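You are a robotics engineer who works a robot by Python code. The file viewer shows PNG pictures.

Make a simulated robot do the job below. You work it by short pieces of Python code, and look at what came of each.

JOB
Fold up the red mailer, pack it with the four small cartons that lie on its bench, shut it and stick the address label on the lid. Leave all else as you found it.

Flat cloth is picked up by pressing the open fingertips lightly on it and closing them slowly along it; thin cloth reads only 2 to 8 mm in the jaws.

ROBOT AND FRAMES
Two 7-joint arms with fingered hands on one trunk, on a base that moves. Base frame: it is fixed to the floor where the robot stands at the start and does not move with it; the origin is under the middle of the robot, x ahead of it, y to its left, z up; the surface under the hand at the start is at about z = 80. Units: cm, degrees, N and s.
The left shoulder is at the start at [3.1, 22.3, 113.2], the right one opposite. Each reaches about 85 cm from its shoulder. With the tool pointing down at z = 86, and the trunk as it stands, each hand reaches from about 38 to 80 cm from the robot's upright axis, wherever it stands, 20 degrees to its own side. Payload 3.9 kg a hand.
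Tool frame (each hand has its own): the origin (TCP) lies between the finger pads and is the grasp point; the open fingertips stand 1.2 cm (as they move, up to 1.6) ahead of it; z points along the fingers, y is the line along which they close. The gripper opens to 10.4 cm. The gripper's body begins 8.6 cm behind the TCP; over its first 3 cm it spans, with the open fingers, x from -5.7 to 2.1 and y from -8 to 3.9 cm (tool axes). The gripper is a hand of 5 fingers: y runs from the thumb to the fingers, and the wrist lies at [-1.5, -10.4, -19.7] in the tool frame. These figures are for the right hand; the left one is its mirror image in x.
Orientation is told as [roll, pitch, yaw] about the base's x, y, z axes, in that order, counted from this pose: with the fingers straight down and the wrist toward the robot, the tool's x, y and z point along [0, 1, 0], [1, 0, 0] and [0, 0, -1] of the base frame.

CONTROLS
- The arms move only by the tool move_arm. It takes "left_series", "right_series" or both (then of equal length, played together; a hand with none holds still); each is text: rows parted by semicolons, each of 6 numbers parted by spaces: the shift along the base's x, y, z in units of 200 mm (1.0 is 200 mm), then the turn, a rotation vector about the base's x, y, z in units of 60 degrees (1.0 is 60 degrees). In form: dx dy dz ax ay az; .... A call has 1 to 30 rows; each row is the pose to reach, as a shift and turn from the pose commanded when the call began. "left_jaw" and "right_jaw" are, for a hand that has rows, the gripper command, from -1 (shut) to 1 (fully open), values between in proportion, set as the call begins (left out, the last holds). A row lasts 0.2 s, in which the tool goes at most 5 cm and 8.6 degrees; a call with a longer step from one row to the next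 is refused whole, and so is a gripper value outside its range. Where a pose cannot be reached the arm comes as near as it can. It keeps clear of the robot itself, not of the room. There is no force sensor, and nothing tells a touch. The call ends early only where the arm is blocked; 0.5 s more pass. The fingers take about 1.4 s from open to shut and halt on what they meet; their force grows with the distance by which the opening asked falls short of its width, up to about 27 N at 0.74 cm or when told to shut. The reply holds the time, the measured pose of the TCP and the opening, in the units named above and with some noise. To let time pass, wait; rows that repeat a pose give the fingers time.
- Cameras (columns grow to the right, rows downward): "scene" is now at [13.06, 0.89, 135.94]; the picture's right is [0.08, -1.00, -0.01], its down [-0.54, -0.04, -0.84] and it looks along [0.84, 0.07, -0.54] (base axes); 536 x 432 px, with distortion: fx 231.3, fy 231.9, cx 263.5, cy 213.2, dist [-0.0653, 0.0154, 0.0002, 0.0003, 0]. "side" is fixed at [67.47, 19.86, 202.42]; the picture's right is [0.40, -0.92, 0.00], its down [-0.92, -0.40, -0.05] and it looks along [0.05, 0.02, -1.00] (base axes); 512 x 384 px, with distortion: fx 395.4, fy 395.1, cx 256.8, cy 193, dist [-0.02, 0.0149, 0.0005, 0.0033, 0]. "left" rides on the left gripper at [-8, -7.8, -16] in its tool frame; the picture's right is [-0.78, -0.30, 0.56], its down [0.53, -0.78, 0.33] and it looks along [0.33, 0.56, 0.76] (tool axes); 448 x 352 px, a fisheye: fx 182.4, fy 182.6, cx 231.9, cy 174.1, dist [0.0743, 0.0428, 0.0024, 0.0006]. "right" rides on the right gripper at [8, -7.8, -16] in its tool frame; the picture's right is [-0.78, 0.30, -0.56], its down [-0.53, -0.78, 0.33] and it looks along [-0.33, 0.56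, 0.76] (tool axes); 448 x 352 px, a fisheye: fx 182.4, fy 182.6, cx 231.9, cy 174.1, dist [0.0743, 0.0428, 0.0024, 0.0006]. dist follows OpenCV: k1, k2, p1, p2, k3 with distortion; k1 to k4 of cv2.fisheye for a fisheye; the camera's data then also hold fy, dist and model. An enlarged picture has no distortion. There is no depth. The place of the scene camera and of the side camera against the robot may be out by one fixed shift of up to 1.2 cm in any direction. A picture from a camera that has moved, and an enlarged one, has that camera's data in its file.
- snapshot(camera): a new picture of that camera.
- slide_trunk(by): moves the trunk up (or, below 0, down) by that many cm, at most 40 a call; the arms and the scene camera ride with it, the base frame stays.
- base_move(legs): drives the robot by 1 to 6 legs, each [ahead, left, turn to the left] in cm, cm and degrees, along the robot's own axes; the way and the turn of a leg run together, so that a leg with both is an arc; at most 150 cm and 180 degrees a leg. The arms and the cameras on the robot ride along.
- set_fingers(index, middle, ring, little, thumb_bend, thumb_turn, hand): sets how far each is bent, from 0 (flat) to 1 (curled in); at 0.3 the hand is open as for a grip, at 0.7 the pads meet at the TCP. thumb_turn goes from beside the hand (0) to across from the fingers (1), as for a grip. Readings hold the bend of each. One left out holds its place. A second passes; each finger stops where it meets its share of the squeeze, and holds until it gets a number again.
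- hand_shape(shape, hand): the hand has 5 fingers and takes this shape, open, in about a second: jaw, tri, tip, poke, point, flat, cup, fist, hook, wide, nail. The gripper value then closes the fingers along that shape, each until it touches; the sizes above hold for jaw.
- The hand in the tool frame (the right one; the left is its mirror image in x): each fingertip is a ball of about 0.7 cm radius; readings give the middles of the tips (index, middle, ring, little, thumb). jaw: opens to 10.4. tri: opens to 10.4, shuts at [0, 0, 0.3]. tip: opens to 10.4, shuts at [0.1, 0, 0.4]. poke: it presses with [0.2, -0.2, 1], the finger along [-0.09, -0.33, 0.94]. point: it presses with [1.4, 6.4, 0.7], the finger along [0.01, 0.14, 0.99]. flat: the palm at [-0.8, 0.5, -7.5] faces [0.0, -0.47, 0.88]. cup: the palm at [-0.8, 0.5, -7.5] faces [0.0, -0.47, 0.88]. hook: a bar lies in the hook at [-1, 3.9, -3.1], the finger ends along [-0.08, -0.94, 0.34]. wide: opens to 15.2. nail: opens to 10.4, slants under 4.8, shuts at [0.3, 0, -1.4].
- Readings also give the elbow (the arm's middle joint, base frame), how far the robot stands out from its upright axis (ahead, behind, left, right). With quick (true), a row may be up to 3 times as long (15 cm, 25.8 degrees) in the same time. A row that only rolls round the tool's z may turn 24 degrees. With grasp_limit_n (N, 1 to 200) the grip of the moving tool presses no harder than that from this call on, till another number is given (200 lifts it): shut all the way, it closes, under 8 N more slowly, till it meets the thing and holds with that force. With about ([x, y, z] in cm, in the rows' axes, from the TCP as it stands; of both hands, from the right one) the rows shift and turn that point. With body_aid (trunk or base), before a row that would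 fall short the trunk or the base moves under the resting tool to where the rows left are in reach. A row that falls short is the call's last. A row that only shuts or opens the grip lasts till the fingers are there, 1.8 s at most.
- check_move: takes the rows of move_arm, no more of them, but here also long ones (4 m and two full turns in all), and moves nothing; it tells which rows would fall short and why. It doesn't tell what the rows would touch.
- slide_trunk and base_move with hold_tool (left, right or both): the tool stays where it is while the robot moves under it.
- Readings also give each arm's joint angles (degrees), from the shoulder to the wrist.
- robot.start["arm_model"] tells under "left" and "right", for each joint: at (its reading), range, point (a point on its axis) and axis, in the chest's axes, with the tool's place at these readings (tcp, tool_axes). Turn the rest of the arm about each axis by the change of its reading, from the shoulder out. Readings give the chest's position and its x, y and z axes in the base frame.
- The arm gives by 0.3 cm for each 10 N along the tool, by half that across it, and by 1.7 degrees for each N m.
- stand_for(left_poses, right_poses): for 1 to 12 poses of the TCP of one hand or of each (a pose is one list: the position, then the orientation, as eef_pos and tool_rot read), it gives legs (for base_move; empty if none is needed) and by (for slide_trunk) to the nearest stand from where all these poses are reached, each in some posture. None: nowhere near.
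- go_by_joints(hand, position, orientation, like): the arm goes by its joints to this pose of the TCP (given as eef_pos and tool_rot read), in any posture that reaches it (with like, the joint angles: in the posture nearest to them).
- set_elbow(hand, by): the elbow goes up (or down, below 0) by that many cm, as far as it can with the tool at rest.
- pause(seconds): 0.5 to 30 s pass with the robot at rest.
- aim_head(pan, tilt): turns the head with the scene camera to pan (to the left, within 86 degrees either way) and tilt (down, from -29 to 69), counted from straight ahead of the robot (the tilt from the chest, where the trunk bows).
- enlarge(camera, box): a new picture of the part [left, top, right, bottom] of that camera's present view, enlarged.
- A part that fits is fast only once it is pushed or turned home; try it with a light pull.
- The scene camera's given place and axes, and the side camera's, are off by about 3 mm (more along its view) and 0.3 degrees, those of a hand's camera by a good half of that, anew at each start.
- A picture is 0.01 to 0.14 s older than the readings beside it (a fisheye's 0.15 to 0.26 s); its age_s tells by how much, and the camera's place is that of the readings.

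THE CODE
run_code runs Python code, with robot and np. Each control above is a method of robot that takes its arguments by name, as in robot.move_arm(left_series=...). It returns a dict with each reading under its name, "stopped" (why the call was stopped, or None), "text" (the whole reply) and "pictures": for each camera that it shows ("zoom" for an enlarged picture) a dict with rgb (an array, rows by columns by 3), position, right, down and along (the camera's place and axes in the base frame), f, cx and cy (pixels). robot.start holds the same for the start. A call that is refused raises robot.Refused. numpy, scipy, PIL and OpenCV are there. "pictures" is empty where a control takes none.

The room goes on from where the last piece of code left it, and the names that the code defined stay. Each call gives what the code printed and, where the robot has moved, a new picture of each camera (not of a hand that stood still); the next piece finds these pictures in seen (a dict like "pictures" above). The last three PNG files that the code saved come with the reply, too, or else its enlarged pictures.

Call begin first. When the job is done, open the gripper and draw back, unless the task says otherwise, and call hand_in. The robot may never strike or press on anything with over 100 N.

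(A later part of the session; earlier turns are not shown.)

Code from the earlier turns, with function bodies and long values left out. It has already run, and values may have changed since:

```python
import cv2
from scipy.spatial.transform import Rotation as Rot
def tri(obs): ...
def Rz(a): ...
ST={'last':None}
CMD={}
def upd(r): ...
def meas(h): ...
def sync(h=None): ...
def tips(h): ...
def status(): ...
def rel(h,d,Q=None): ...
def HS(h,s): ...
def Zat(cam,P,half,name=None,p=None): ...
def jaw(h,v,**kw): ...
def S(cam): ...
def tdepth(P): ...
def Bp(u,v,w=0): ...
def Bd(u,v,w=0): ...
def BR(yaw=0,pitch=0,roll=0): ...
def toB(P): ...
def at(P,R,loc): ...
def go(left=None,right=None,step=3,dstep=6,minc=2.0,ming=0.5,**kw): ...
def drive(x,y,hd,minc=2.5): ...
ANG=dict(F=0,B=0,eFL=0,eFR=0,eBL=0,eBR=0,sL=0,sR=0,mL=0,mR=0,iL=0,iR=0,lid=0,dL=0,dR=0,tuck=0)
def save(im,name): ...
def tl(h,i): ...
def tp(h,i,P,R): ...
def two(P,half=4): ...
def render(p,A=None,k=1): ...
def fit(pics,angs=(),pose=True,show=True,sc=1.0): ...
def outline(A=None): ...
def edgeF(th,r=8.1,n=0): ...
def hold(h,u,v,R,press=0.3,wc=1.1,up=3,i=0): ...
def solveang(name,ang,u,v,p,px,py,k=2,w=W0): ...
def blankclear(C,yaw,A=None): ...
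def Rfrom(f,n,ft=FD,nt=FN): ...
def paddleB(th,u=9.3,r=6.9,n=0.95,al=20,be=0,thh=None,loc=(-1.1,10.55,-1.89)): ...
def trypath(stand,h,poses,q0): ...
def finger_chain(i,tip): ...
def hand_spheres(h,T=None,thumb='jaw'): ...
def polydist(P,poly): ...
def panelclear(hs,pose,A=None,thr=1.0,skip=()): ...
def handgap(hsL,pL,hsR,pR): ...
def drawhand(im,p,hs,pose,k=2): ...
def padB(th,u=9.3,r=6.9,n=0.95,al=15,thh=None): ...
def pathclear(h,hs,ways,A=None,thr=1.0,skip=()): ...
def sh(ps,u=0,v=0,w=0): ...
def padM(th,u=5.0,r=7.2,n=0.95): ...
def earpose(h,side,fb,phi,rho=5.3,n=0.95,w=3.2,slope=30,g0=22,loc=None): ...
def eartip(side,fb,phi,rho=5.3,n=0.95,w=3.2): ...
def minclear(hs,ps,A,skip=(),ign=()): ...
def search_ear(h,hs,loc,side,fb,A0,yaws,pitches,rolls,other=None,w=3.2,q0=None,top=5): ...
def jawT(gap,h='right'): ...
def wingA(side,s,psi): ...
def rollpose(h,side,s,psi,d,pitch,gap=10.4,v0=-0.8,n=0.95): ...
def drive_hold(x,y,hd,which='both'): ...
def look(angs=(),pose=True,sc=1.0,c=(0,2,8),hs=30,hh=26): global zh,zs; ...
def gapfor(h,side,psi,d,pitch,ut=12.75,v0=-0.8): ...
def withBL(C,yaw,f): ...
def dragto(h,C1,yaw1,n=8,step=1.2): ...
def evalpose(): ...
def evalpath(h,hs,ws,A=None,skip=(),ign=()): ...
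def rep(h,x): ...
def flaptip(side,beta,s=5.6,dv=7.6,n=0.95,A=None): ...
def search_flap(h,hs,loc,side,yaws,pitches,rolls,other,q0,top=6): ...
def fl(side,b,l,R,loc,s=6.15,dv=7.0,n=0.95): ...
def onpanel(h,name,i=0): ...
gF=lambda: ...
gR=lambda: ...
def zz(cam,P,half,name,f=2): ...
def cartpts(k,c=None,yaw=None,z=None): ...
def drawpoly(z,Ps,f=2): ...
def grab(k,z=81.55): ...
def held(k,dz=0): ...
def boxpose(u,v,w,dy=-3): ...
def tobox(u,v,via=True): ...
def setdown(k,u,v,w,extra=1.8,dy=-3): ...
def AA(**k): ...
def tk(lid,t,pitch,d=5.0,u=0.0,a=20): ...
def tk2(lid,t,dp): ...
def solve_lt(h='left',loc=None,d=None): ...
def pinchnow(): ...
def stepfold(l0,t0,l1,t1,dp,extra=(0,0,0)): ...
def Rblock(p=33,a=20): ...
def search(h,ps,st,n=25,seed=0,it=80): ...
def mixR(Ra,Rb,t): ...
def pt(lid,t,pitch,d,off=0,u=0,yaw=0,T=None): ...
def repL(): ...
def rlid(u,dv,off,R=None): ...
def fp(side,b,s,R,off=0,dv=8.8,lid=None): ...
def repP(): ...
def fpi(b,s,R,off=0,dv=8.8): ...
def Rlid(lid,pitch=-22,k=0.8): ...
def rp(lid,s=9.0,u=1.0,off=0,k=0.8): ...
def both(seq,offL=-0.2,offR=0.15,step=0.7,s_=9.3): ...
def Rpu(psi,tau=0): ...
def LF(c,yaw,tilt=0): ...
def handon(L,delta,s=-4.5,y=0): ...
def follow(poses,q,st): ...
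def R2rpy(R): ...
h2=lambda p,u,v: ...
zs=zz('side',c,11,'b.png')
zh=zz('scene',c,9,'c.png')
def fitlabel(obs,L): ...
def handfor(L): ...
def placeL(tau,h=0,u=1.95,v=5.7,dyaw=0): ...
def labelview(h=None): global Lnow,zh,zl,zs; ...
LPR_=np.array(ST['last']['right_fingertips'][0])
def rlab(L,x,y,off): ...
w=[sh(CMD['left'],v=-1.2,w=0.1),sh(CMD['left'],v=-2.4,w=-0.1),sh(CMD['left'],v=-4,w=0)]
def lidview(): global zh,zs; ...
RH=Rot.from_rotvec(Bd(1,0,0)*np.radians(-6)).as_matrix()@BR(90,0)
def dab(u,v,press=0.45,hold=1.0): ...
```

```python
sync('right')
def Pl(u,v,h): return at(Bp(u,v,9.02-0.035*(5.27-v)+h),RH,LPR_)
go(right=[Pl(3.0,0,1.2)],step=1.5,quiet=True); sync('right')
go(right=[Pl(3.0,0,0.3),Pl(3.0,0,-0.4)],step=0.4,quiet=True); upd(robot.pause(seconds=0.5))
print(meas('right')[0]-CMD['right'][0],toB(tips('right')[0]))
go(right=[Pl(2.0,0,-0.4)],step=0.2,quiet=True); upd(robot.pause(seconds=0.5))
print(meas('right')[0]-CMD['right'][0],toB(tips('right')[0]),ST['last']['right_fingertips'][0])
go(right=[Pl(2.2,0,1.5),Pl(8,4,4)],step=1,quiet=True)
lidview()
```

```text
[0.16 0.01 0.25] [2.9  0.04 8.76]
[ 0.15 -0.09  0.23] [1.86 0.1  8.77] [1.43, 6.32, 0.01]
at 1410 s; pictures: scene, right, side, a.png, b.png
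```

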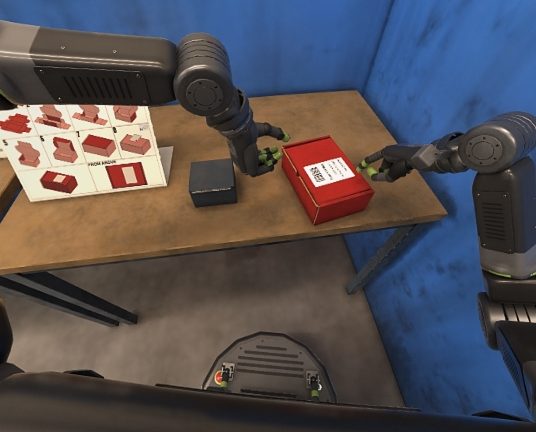

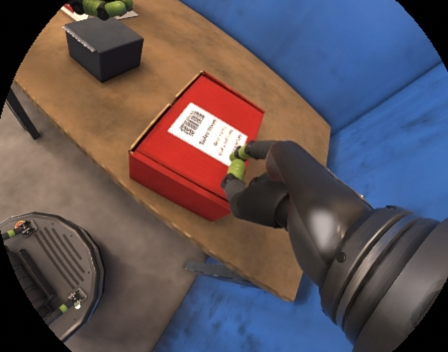

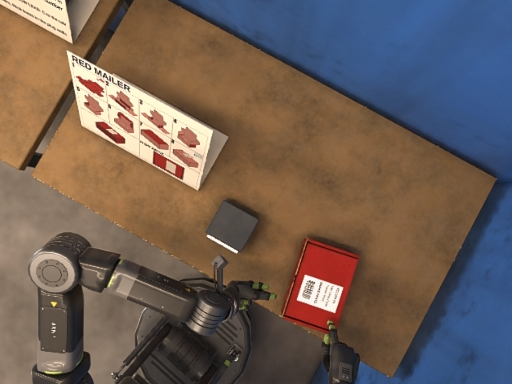

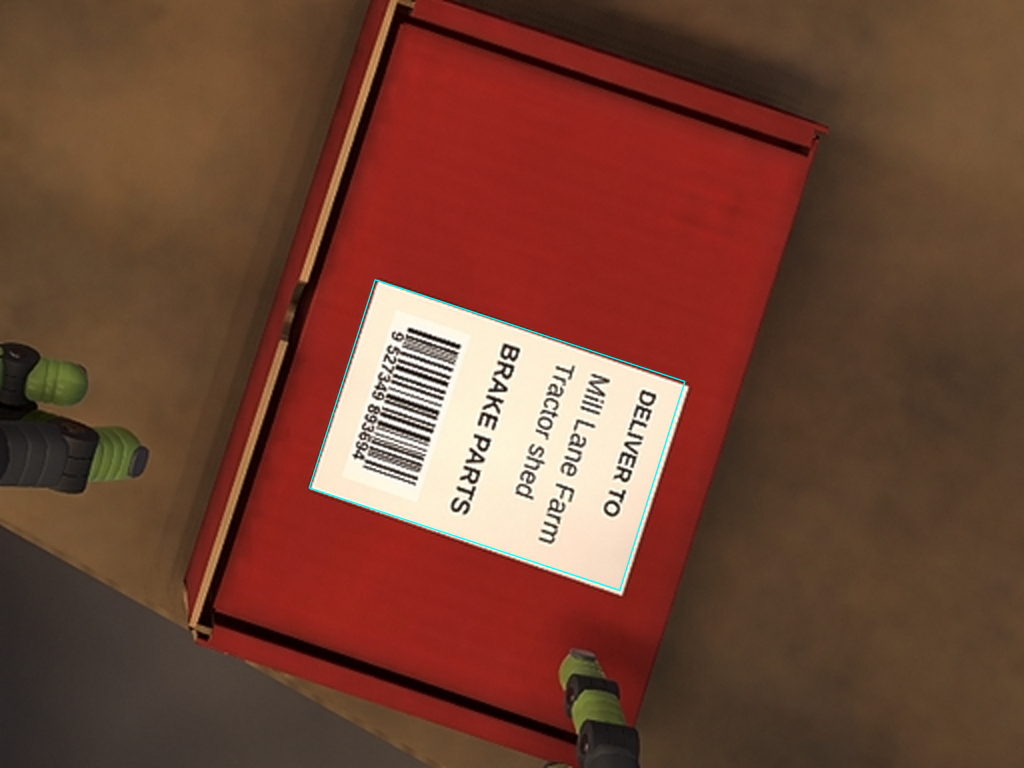

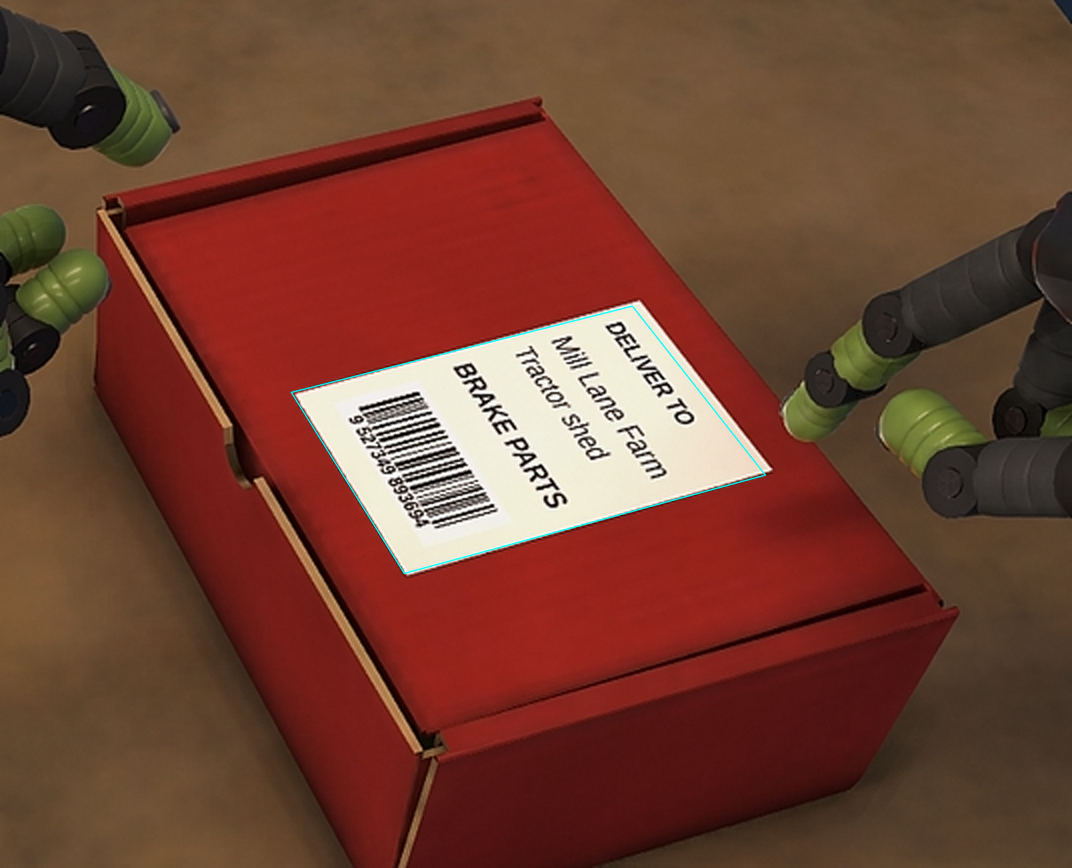

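```python
go(right=[Pl(1.95,4.2,1.0)],step=1.5,quiet=True); go(right=[Pl(1.95,4.2,0.35)],step=0.4,quiet=True); upd(robot.pause(seconds=0.5)); sync('right')
for k in range(7):
    go(right=rel('right',(0,0,-0.14)),step=0.3,quiet=True); upd(robot.pause(seconds=0.5))
    e=(meas('right')[0]-CMD['right'][0])[2]
    print(k,'cmd tip',round(toB(CMD['right'][0]+CMD['right'][1]@LPR_)[2],2),'give',round(e,2),'tip',toB(tips('right')[0]).round(2),ST['last']['right_fingertips'][0])
    if e>0.33: break
```

```text
0 cmd tip 9.19 give 0.18 tip [1.68 4.28 9.41] [1.43, 6.32, 0.01]
1 cmd tip 9.05 give 0.15 tip [1.67 4.26 9.24] [1.43, 6.32, 0.01]
2 cmd tip 8.91 give 0.24 tip [1.76 4.31 9.19] [1.43, 6.32, 0.01]
3 cmd tip 8.77 give 0.0 tip [1.88 4.2  8.81] [1.43, 6.32, 0.01]
4 cmd tip 8.63 give 0.25 tip [1.66 4.21 8.96] [1.43, 6.32, 0.01]
5 cmd tip 8.49 give 0.34 tip [1.64 4.26 8.92] [1.4, 6.33, 0.01]
at 1419 s; pictures: scene, right, side
```

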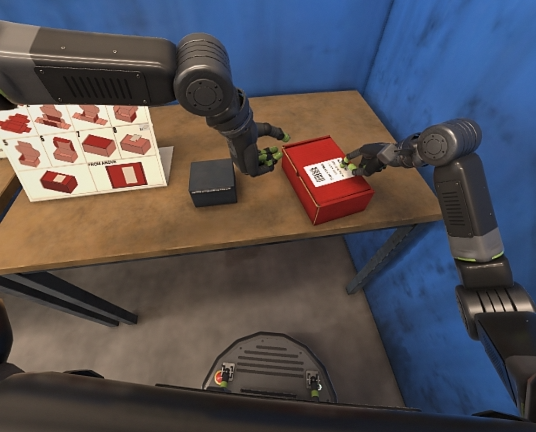

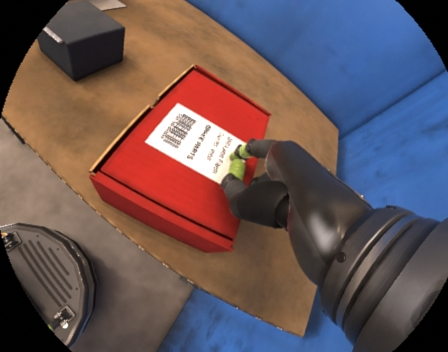

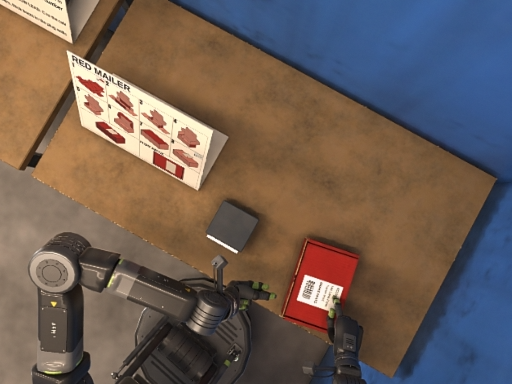

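```python
for k in range(2):
    go(right=rel('right',(0,0,-0.15)),step=0.3,quiet=True); upd(robot.pause(seconds=0.7))
    e=(meas('right')[0]-CMD['right'][0])
    print(k,'cmd tip',round(toB(CMD['right'][0]+CMD['right'][1]@LPR_)[2],2),'give',e.round(2),'tip',toB(tips('right')[0]).round(2),ST['last']['right_fingertips'][0])
zl=zz('left',Bp(2,2,8.5),7,'a.png'); zh=zz('scene',Bp(2,3,8.5),5,'b.png')
```

```text
0 cmd tip 8.34 give [ 0.16 -0.14  0.48] tip [1.74 4.31 8.88] [1.4, 6.19, 0.07]
1 cmd tip 8.19 give [ 0.04 -0.1   0.47] tip [1.6  4.26 8.83] [1.39, 6.45, -0.02]
at 1422 s; pictures: scene, right, side, a.png, b.png
```

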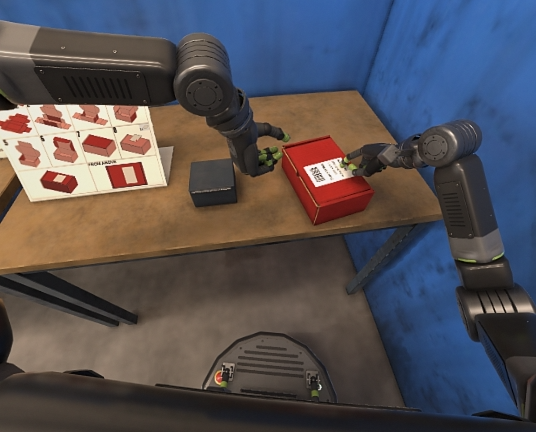

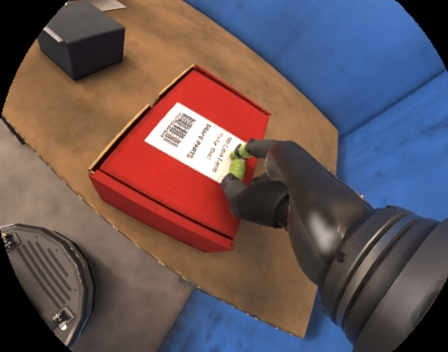

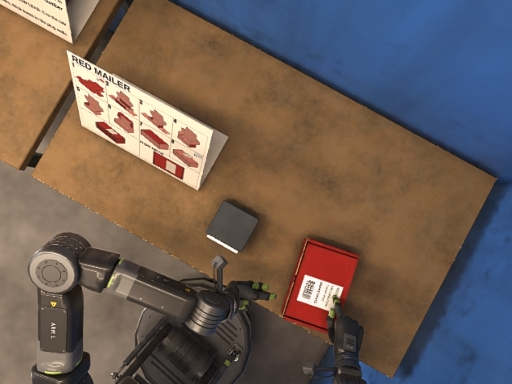

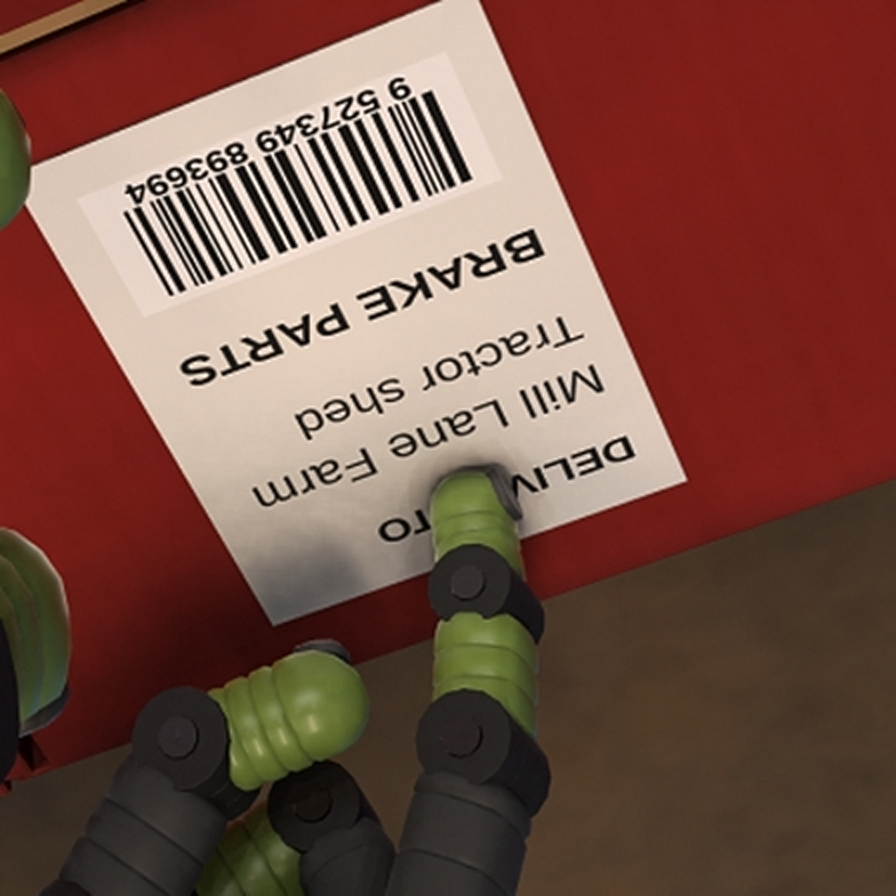

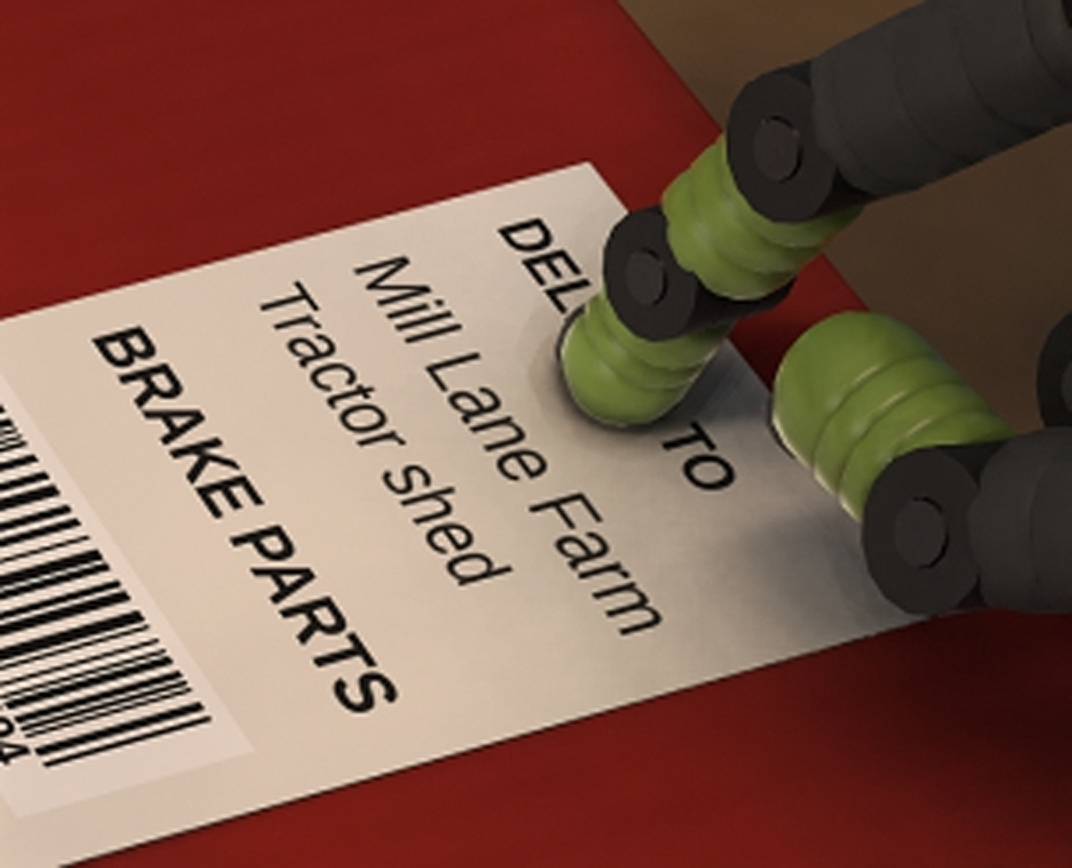

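```python
go(right=rel('right',(0,0,1.8)),step=0.8,quiet=True); sync('right')
for u,v in [(4.5,4.3),(-0.7,4.3),(-0.7,-4.3),(1.95,-4.3),(4.5,-4.3),(1.95,0)]:
    dab(u,v,press=0.7,hold=1.5)
go(right=[Pl(3.5,0,1.0),Pl(3.5,0,-0.65)],step=0.4,quiet=True); upd(robot.pause(seconds=0.5)); print(meas('right')[0]-CMD['right'][0])
go(right=[Pl(2.3,0,-0.65)],step=0.2,quiet=True); upd(robot.pause(seconds=0.5)); print(meas('right')[0]-CMD['right'][0],toB(tips('right')[0]))
go(right=[Pl(2.5,0,1.5),Pl(8,4,4)],step=1,quiet=True)
lidview()
```

```text
(4.5, 4.3) give [ 0.16 -0.06  0.43] tip [4.14 4.32 8.9 ] [1.43, 6.35, -0.06]
(-0.7, 4.3) give [-0.24  0.06  0.17] tip [-0.7   4.24  8.79] [1.38, 6.32, -0.04]
(-0.7, -4.3) give [0.32 0.28 0.5 ] tip [-1.01 -4.43  8.55] [1.41, 6.35, -0.02]
(1.95, -4.3) give [-0.09 -0.01  0.22] tip [ 1.85 -4.32  8.5 ] [1.43, 6.36, -0.01]
(4.5, -4.3) give [-0.05  0.    0.32] tip [ 4.41 -4.29  8.66] [1.45, 6.36, -0.08]
(1.95, 0) give [0.39 0.18 0.37] tip [ 1.75 -0.08  8.65] [1.4, 6.23, 0.03]
[ 0.19 -0.01  0.41]
[-0.02 -0.01  0.32] [2.23 0.12 8.71]
at 1463 s; pictures: scene, right, side, a.png, b.png
```

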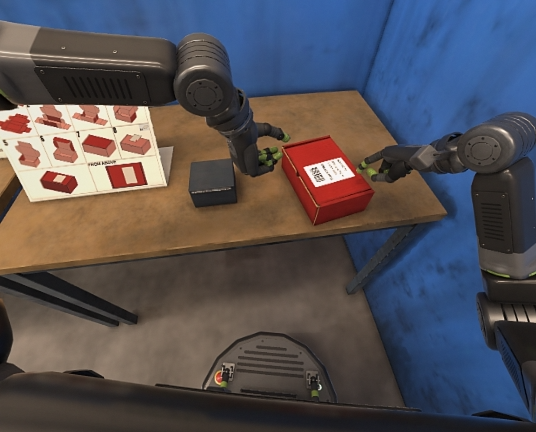

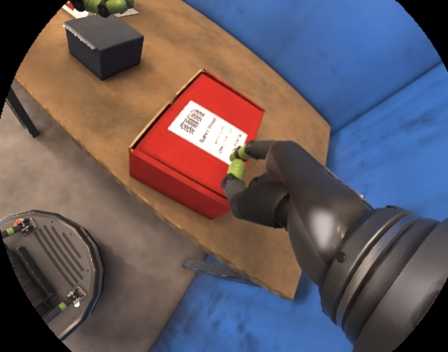

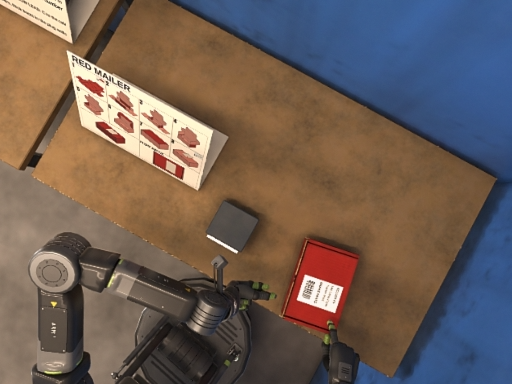

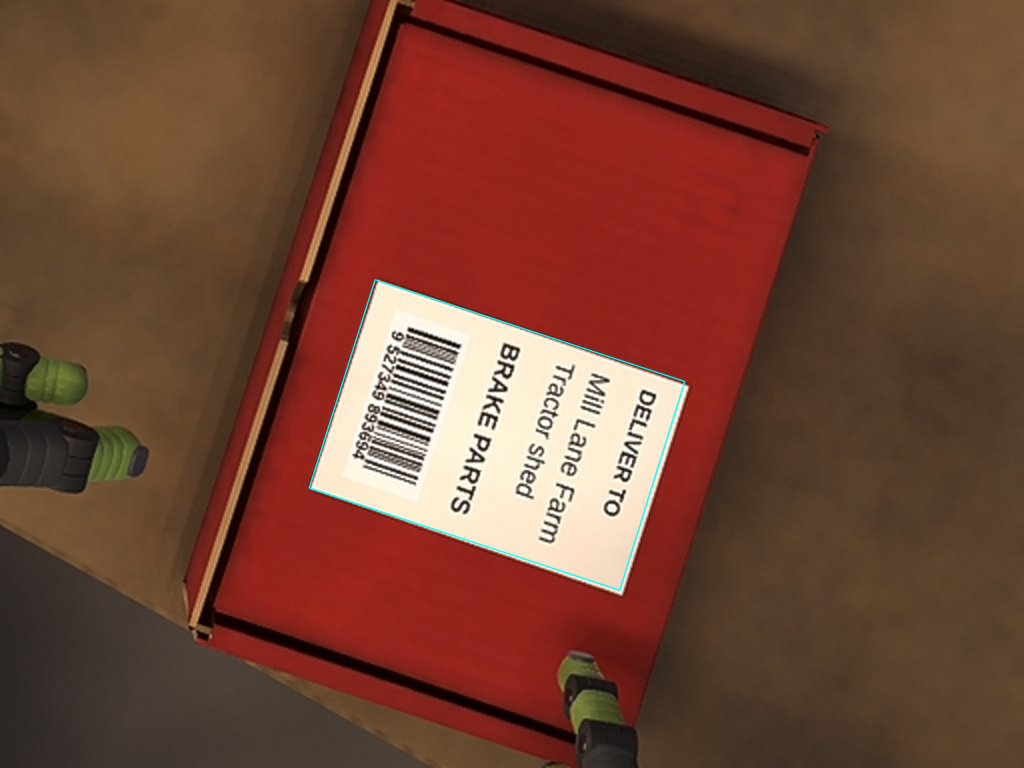

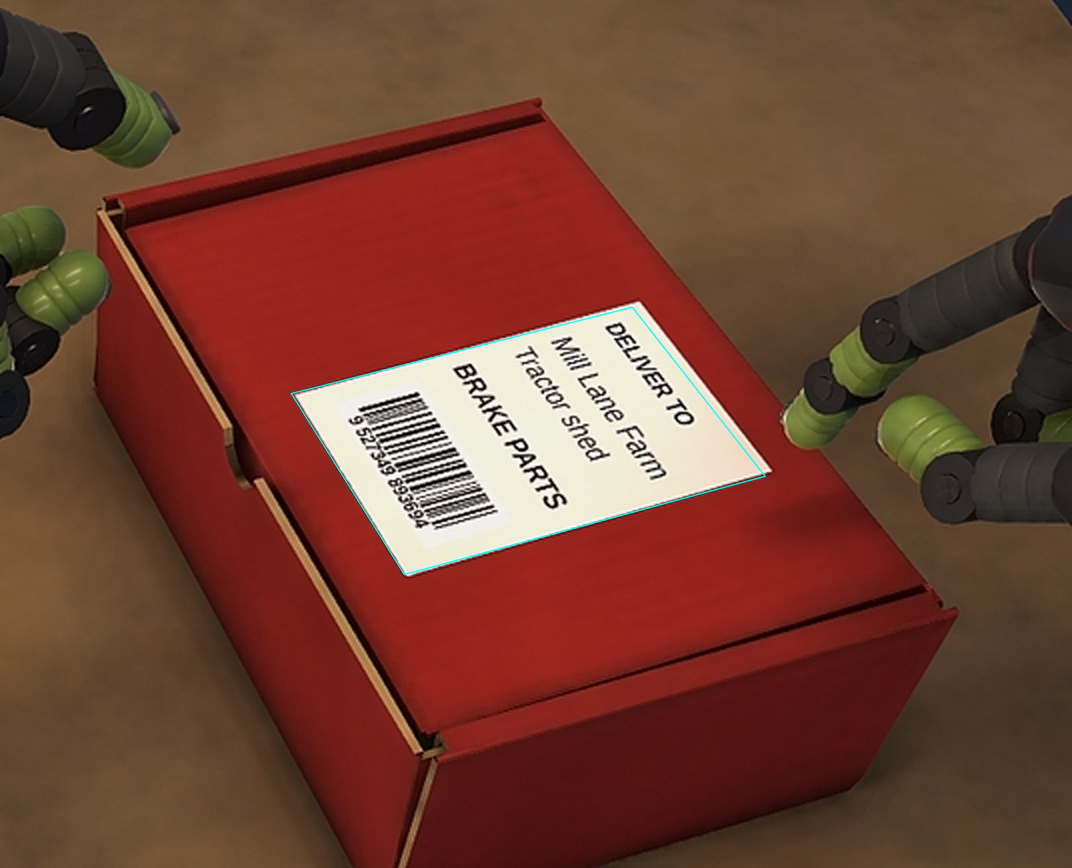

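```python
sync()
go(right=rel('right',(-3,0,5)),left=rel('left',(-4,2,4)),step=2,quiet=True)
drive(-14,27,-16)
HS('right','flat'); HS('right','jaw'); HS('left','jaw')
jaw('left',1,grasp_limit_n=200); jaw('right',1,grasp_limit_n=200)
upd(robot.aim_head(pan=12,tilt=40))
upd(robot.pause(seconds=25)); status()
zs=Zat('side',Bp(0,0,6),17); zh=Zat('scene',Bp(0,0,5),15)
ANG.update(lid=92)
fit([zs,zh],['lid'])
save(cv2.resize(zs['rgb'],None,fx=2,fy=2,interpolation=cv2.INTER_CUBIC),'a.png'); save(cv2.resize(zh['rgb'],None,fx=2,fy=2,interpolation=cv2.INTER_CUBIC),'b.png')
s0=robot.start['pictures']['side']['rgb']; s1=S('side')['rgb']
save(np.hstack([s0,s1]),'c.png')
print(tdepth(np.array([Bp(u,v) for u,v in [(11.95,-7.85),(11.95,7.85)]])))
```

```text
drive end [(30.7, 'table', 'h2'), (10.0, 'wall', 'elbow')]
left pos [ 29.03  17.06 104.79] rpy [ -4.   62.1 105.8] gap 2.28 q [ 125   37 -105  120  101  -60 -154] elb [ 23.  58. 126.] err [0. 0. 0.] 0.0deg
right pos [22.25 -7.34 97.87] rpy [6.  0.1 7. ] gap 0.00 q [  45   43  -13  122   63 -100   22] elb [ -7. -21.  95.] err [0. 0. 0.] 0.0deg
base [-13.83, 26.82, -15.9] chest [-14.68, 26.99, 113.12] t 1465.6 stopped None
left pos [ 29.07  17.06 104.76] rpy [ -3.9  62.1 105.8] gap 10.39 q [ 125   37 -105  120  101  -60 -154] elb [ 23.  58. 126.] err [ 0.04  0.   -0.03] 0.1deg
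right pos [22.28 -7.35 97.84] rpy [6.  0.1 7. ] gap 10.34 q [  45   43  -13  122   63 -100   22] elb [ -6. -22.  96.] err [ 0.03 -0.01 -0.03] 0.0deg
base [-13.84, 26.82, -15.9] chest [-14.65, 26.98, 113.11] t 1495.8 stopped None
fit [55.53 -5.68] yaw -84.91 {'lid': 96.3} cost 6500->6150
[0.66 3.48]
at 1496 s; pictures: scene, right, left, side, a.png, b.png, c.png
```

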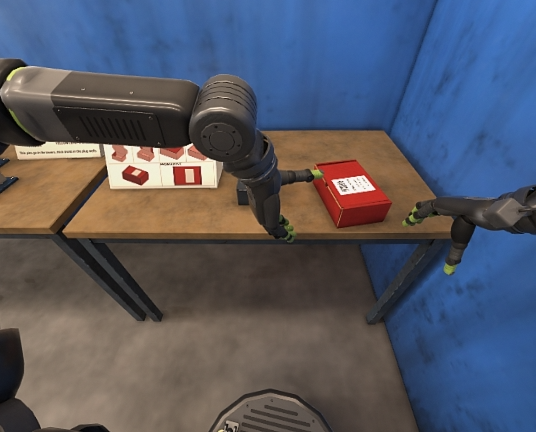

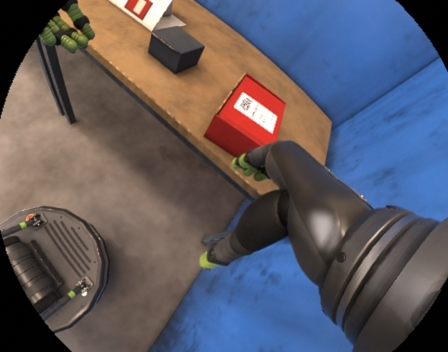

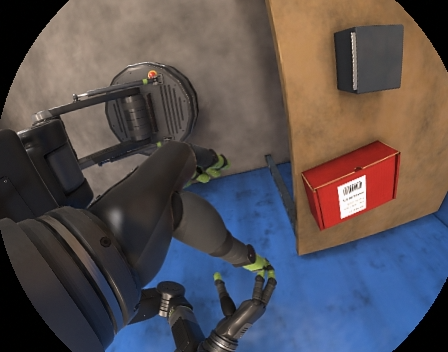

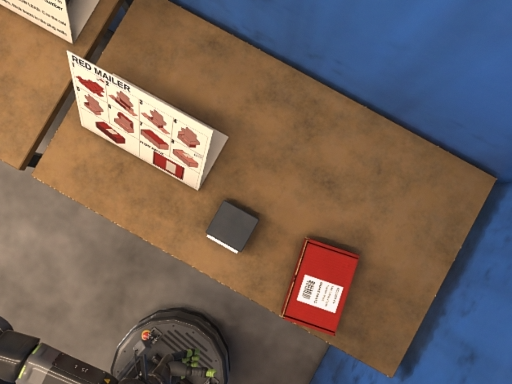

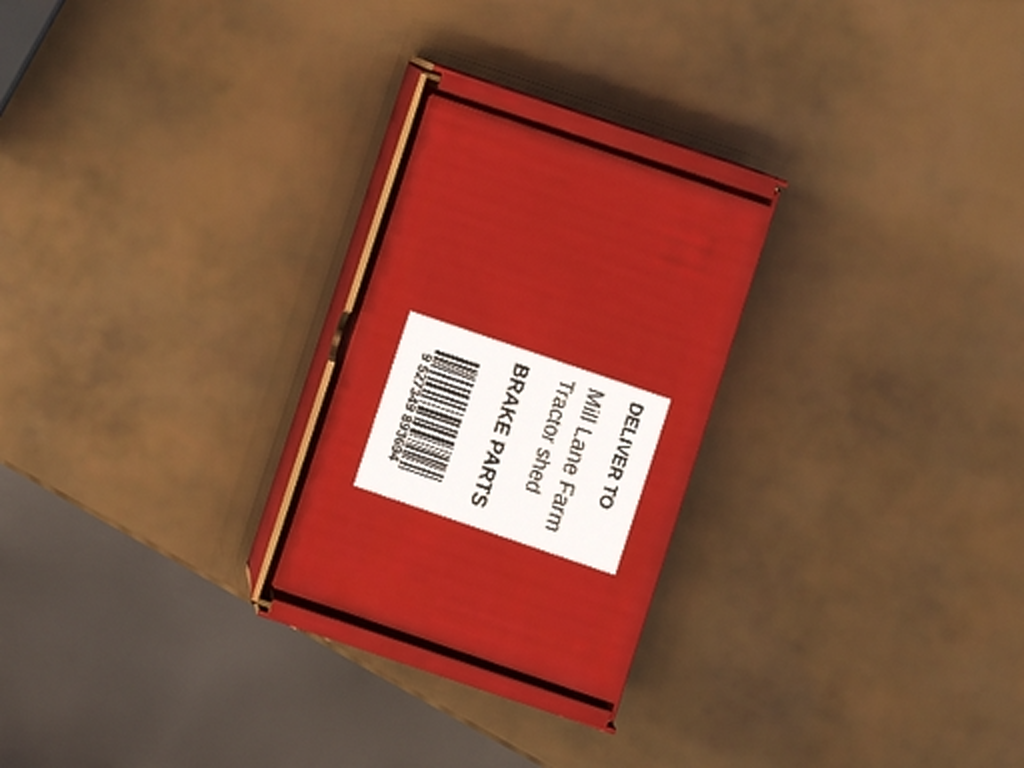

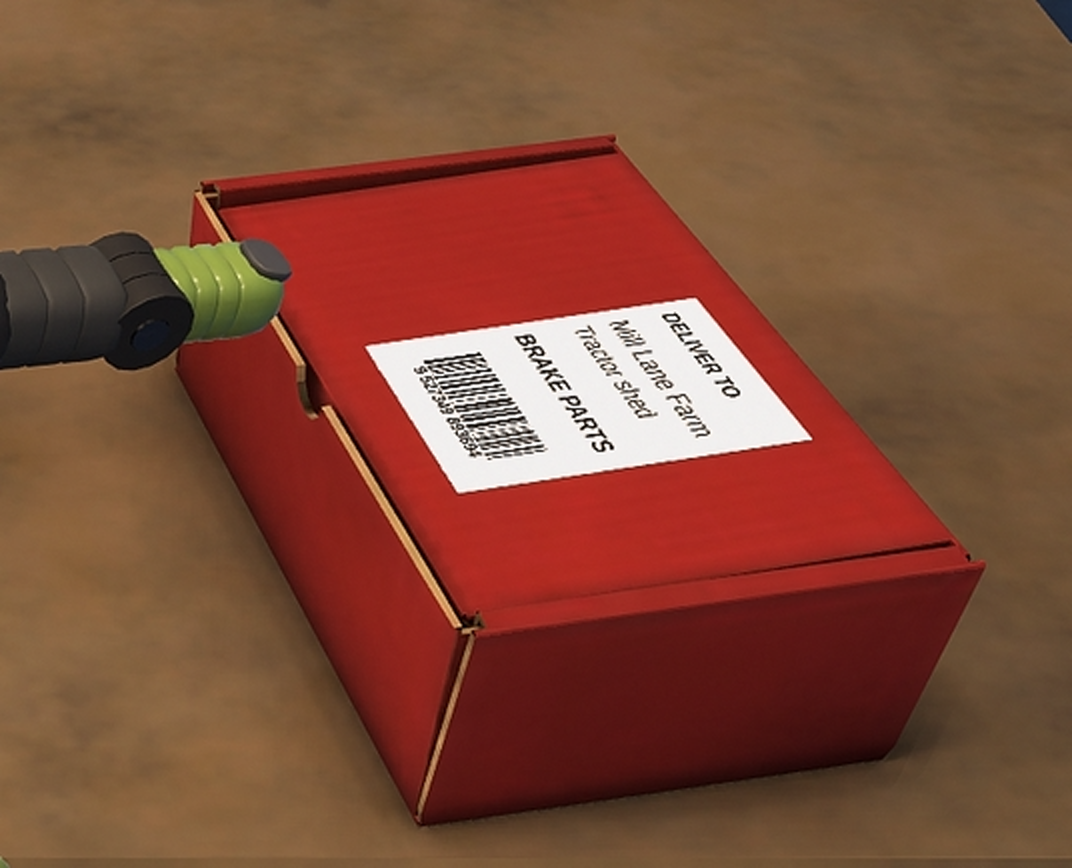

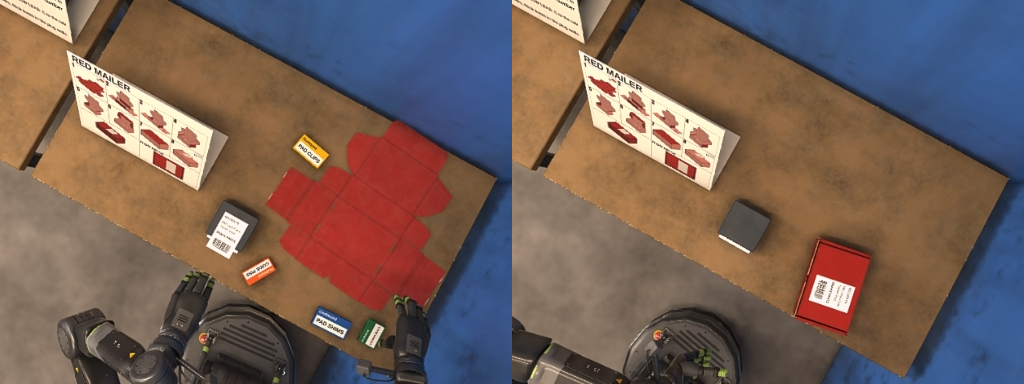

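```python
a=[(671,398),(615,574),(354,485),(410,311)]; b=[(696,297),(812,439),(459,492),(365,346)]
P=np.array([toB(tri([h2(zs,*p),h2(zh,*q)])[0]) for p,q in zip(a,b)]); print(P.round(2),P.mean(0).round(2))
print('lid slope deg',np.degrees(np.arctan2(P[:2,2].mean()-P[2:,2].mean(),11.4)),'label skew',np.degrees(np.arctan2(P[:2,0].mean()-P[2:,0].mean(),11.4)))
d=cv2.absdiff(cv2.cvtColor(s0,cv2.COLOR_RGB2GRAY),cv2.cvtColor(s1,cv2.COLOR_RGB2GRAY))
for nm,(x0,y0,x1,y1) in {'card':(60,45,230,190),'dispenser':(215,195,262,232)}.items():
    print(nm,cv2.phaseCorrelate(np.float32(cv2.cvtColor(s0,cv2.COLOR_RGB2GRAY)[y0:y1,x0:x1]),np.float32(cv2.cvtColor(s1,cv2.COLOR_RGB2GRAY)[y0:y1,x0:x1]))[0])
```

```text
[[-1.82  5.8   8.53]
 [ 5.8   5.77  8.53]
 [ 5.78 -5.61  8.24]
 [-1.81 -5.6   8.21]] [1.99 0.09 8.38]
lid slope deg 1.5727014070627334 label skew 0.01736236918408407
card (-0.0023786107147429902, 0.00403861509788328)
dispenser (-0.04175920957539603, -0.2660185429994577)
at 1496 s; pictures: none, as the robot has not moved
```

Request:
hand_in()

```text
Handed in.
```

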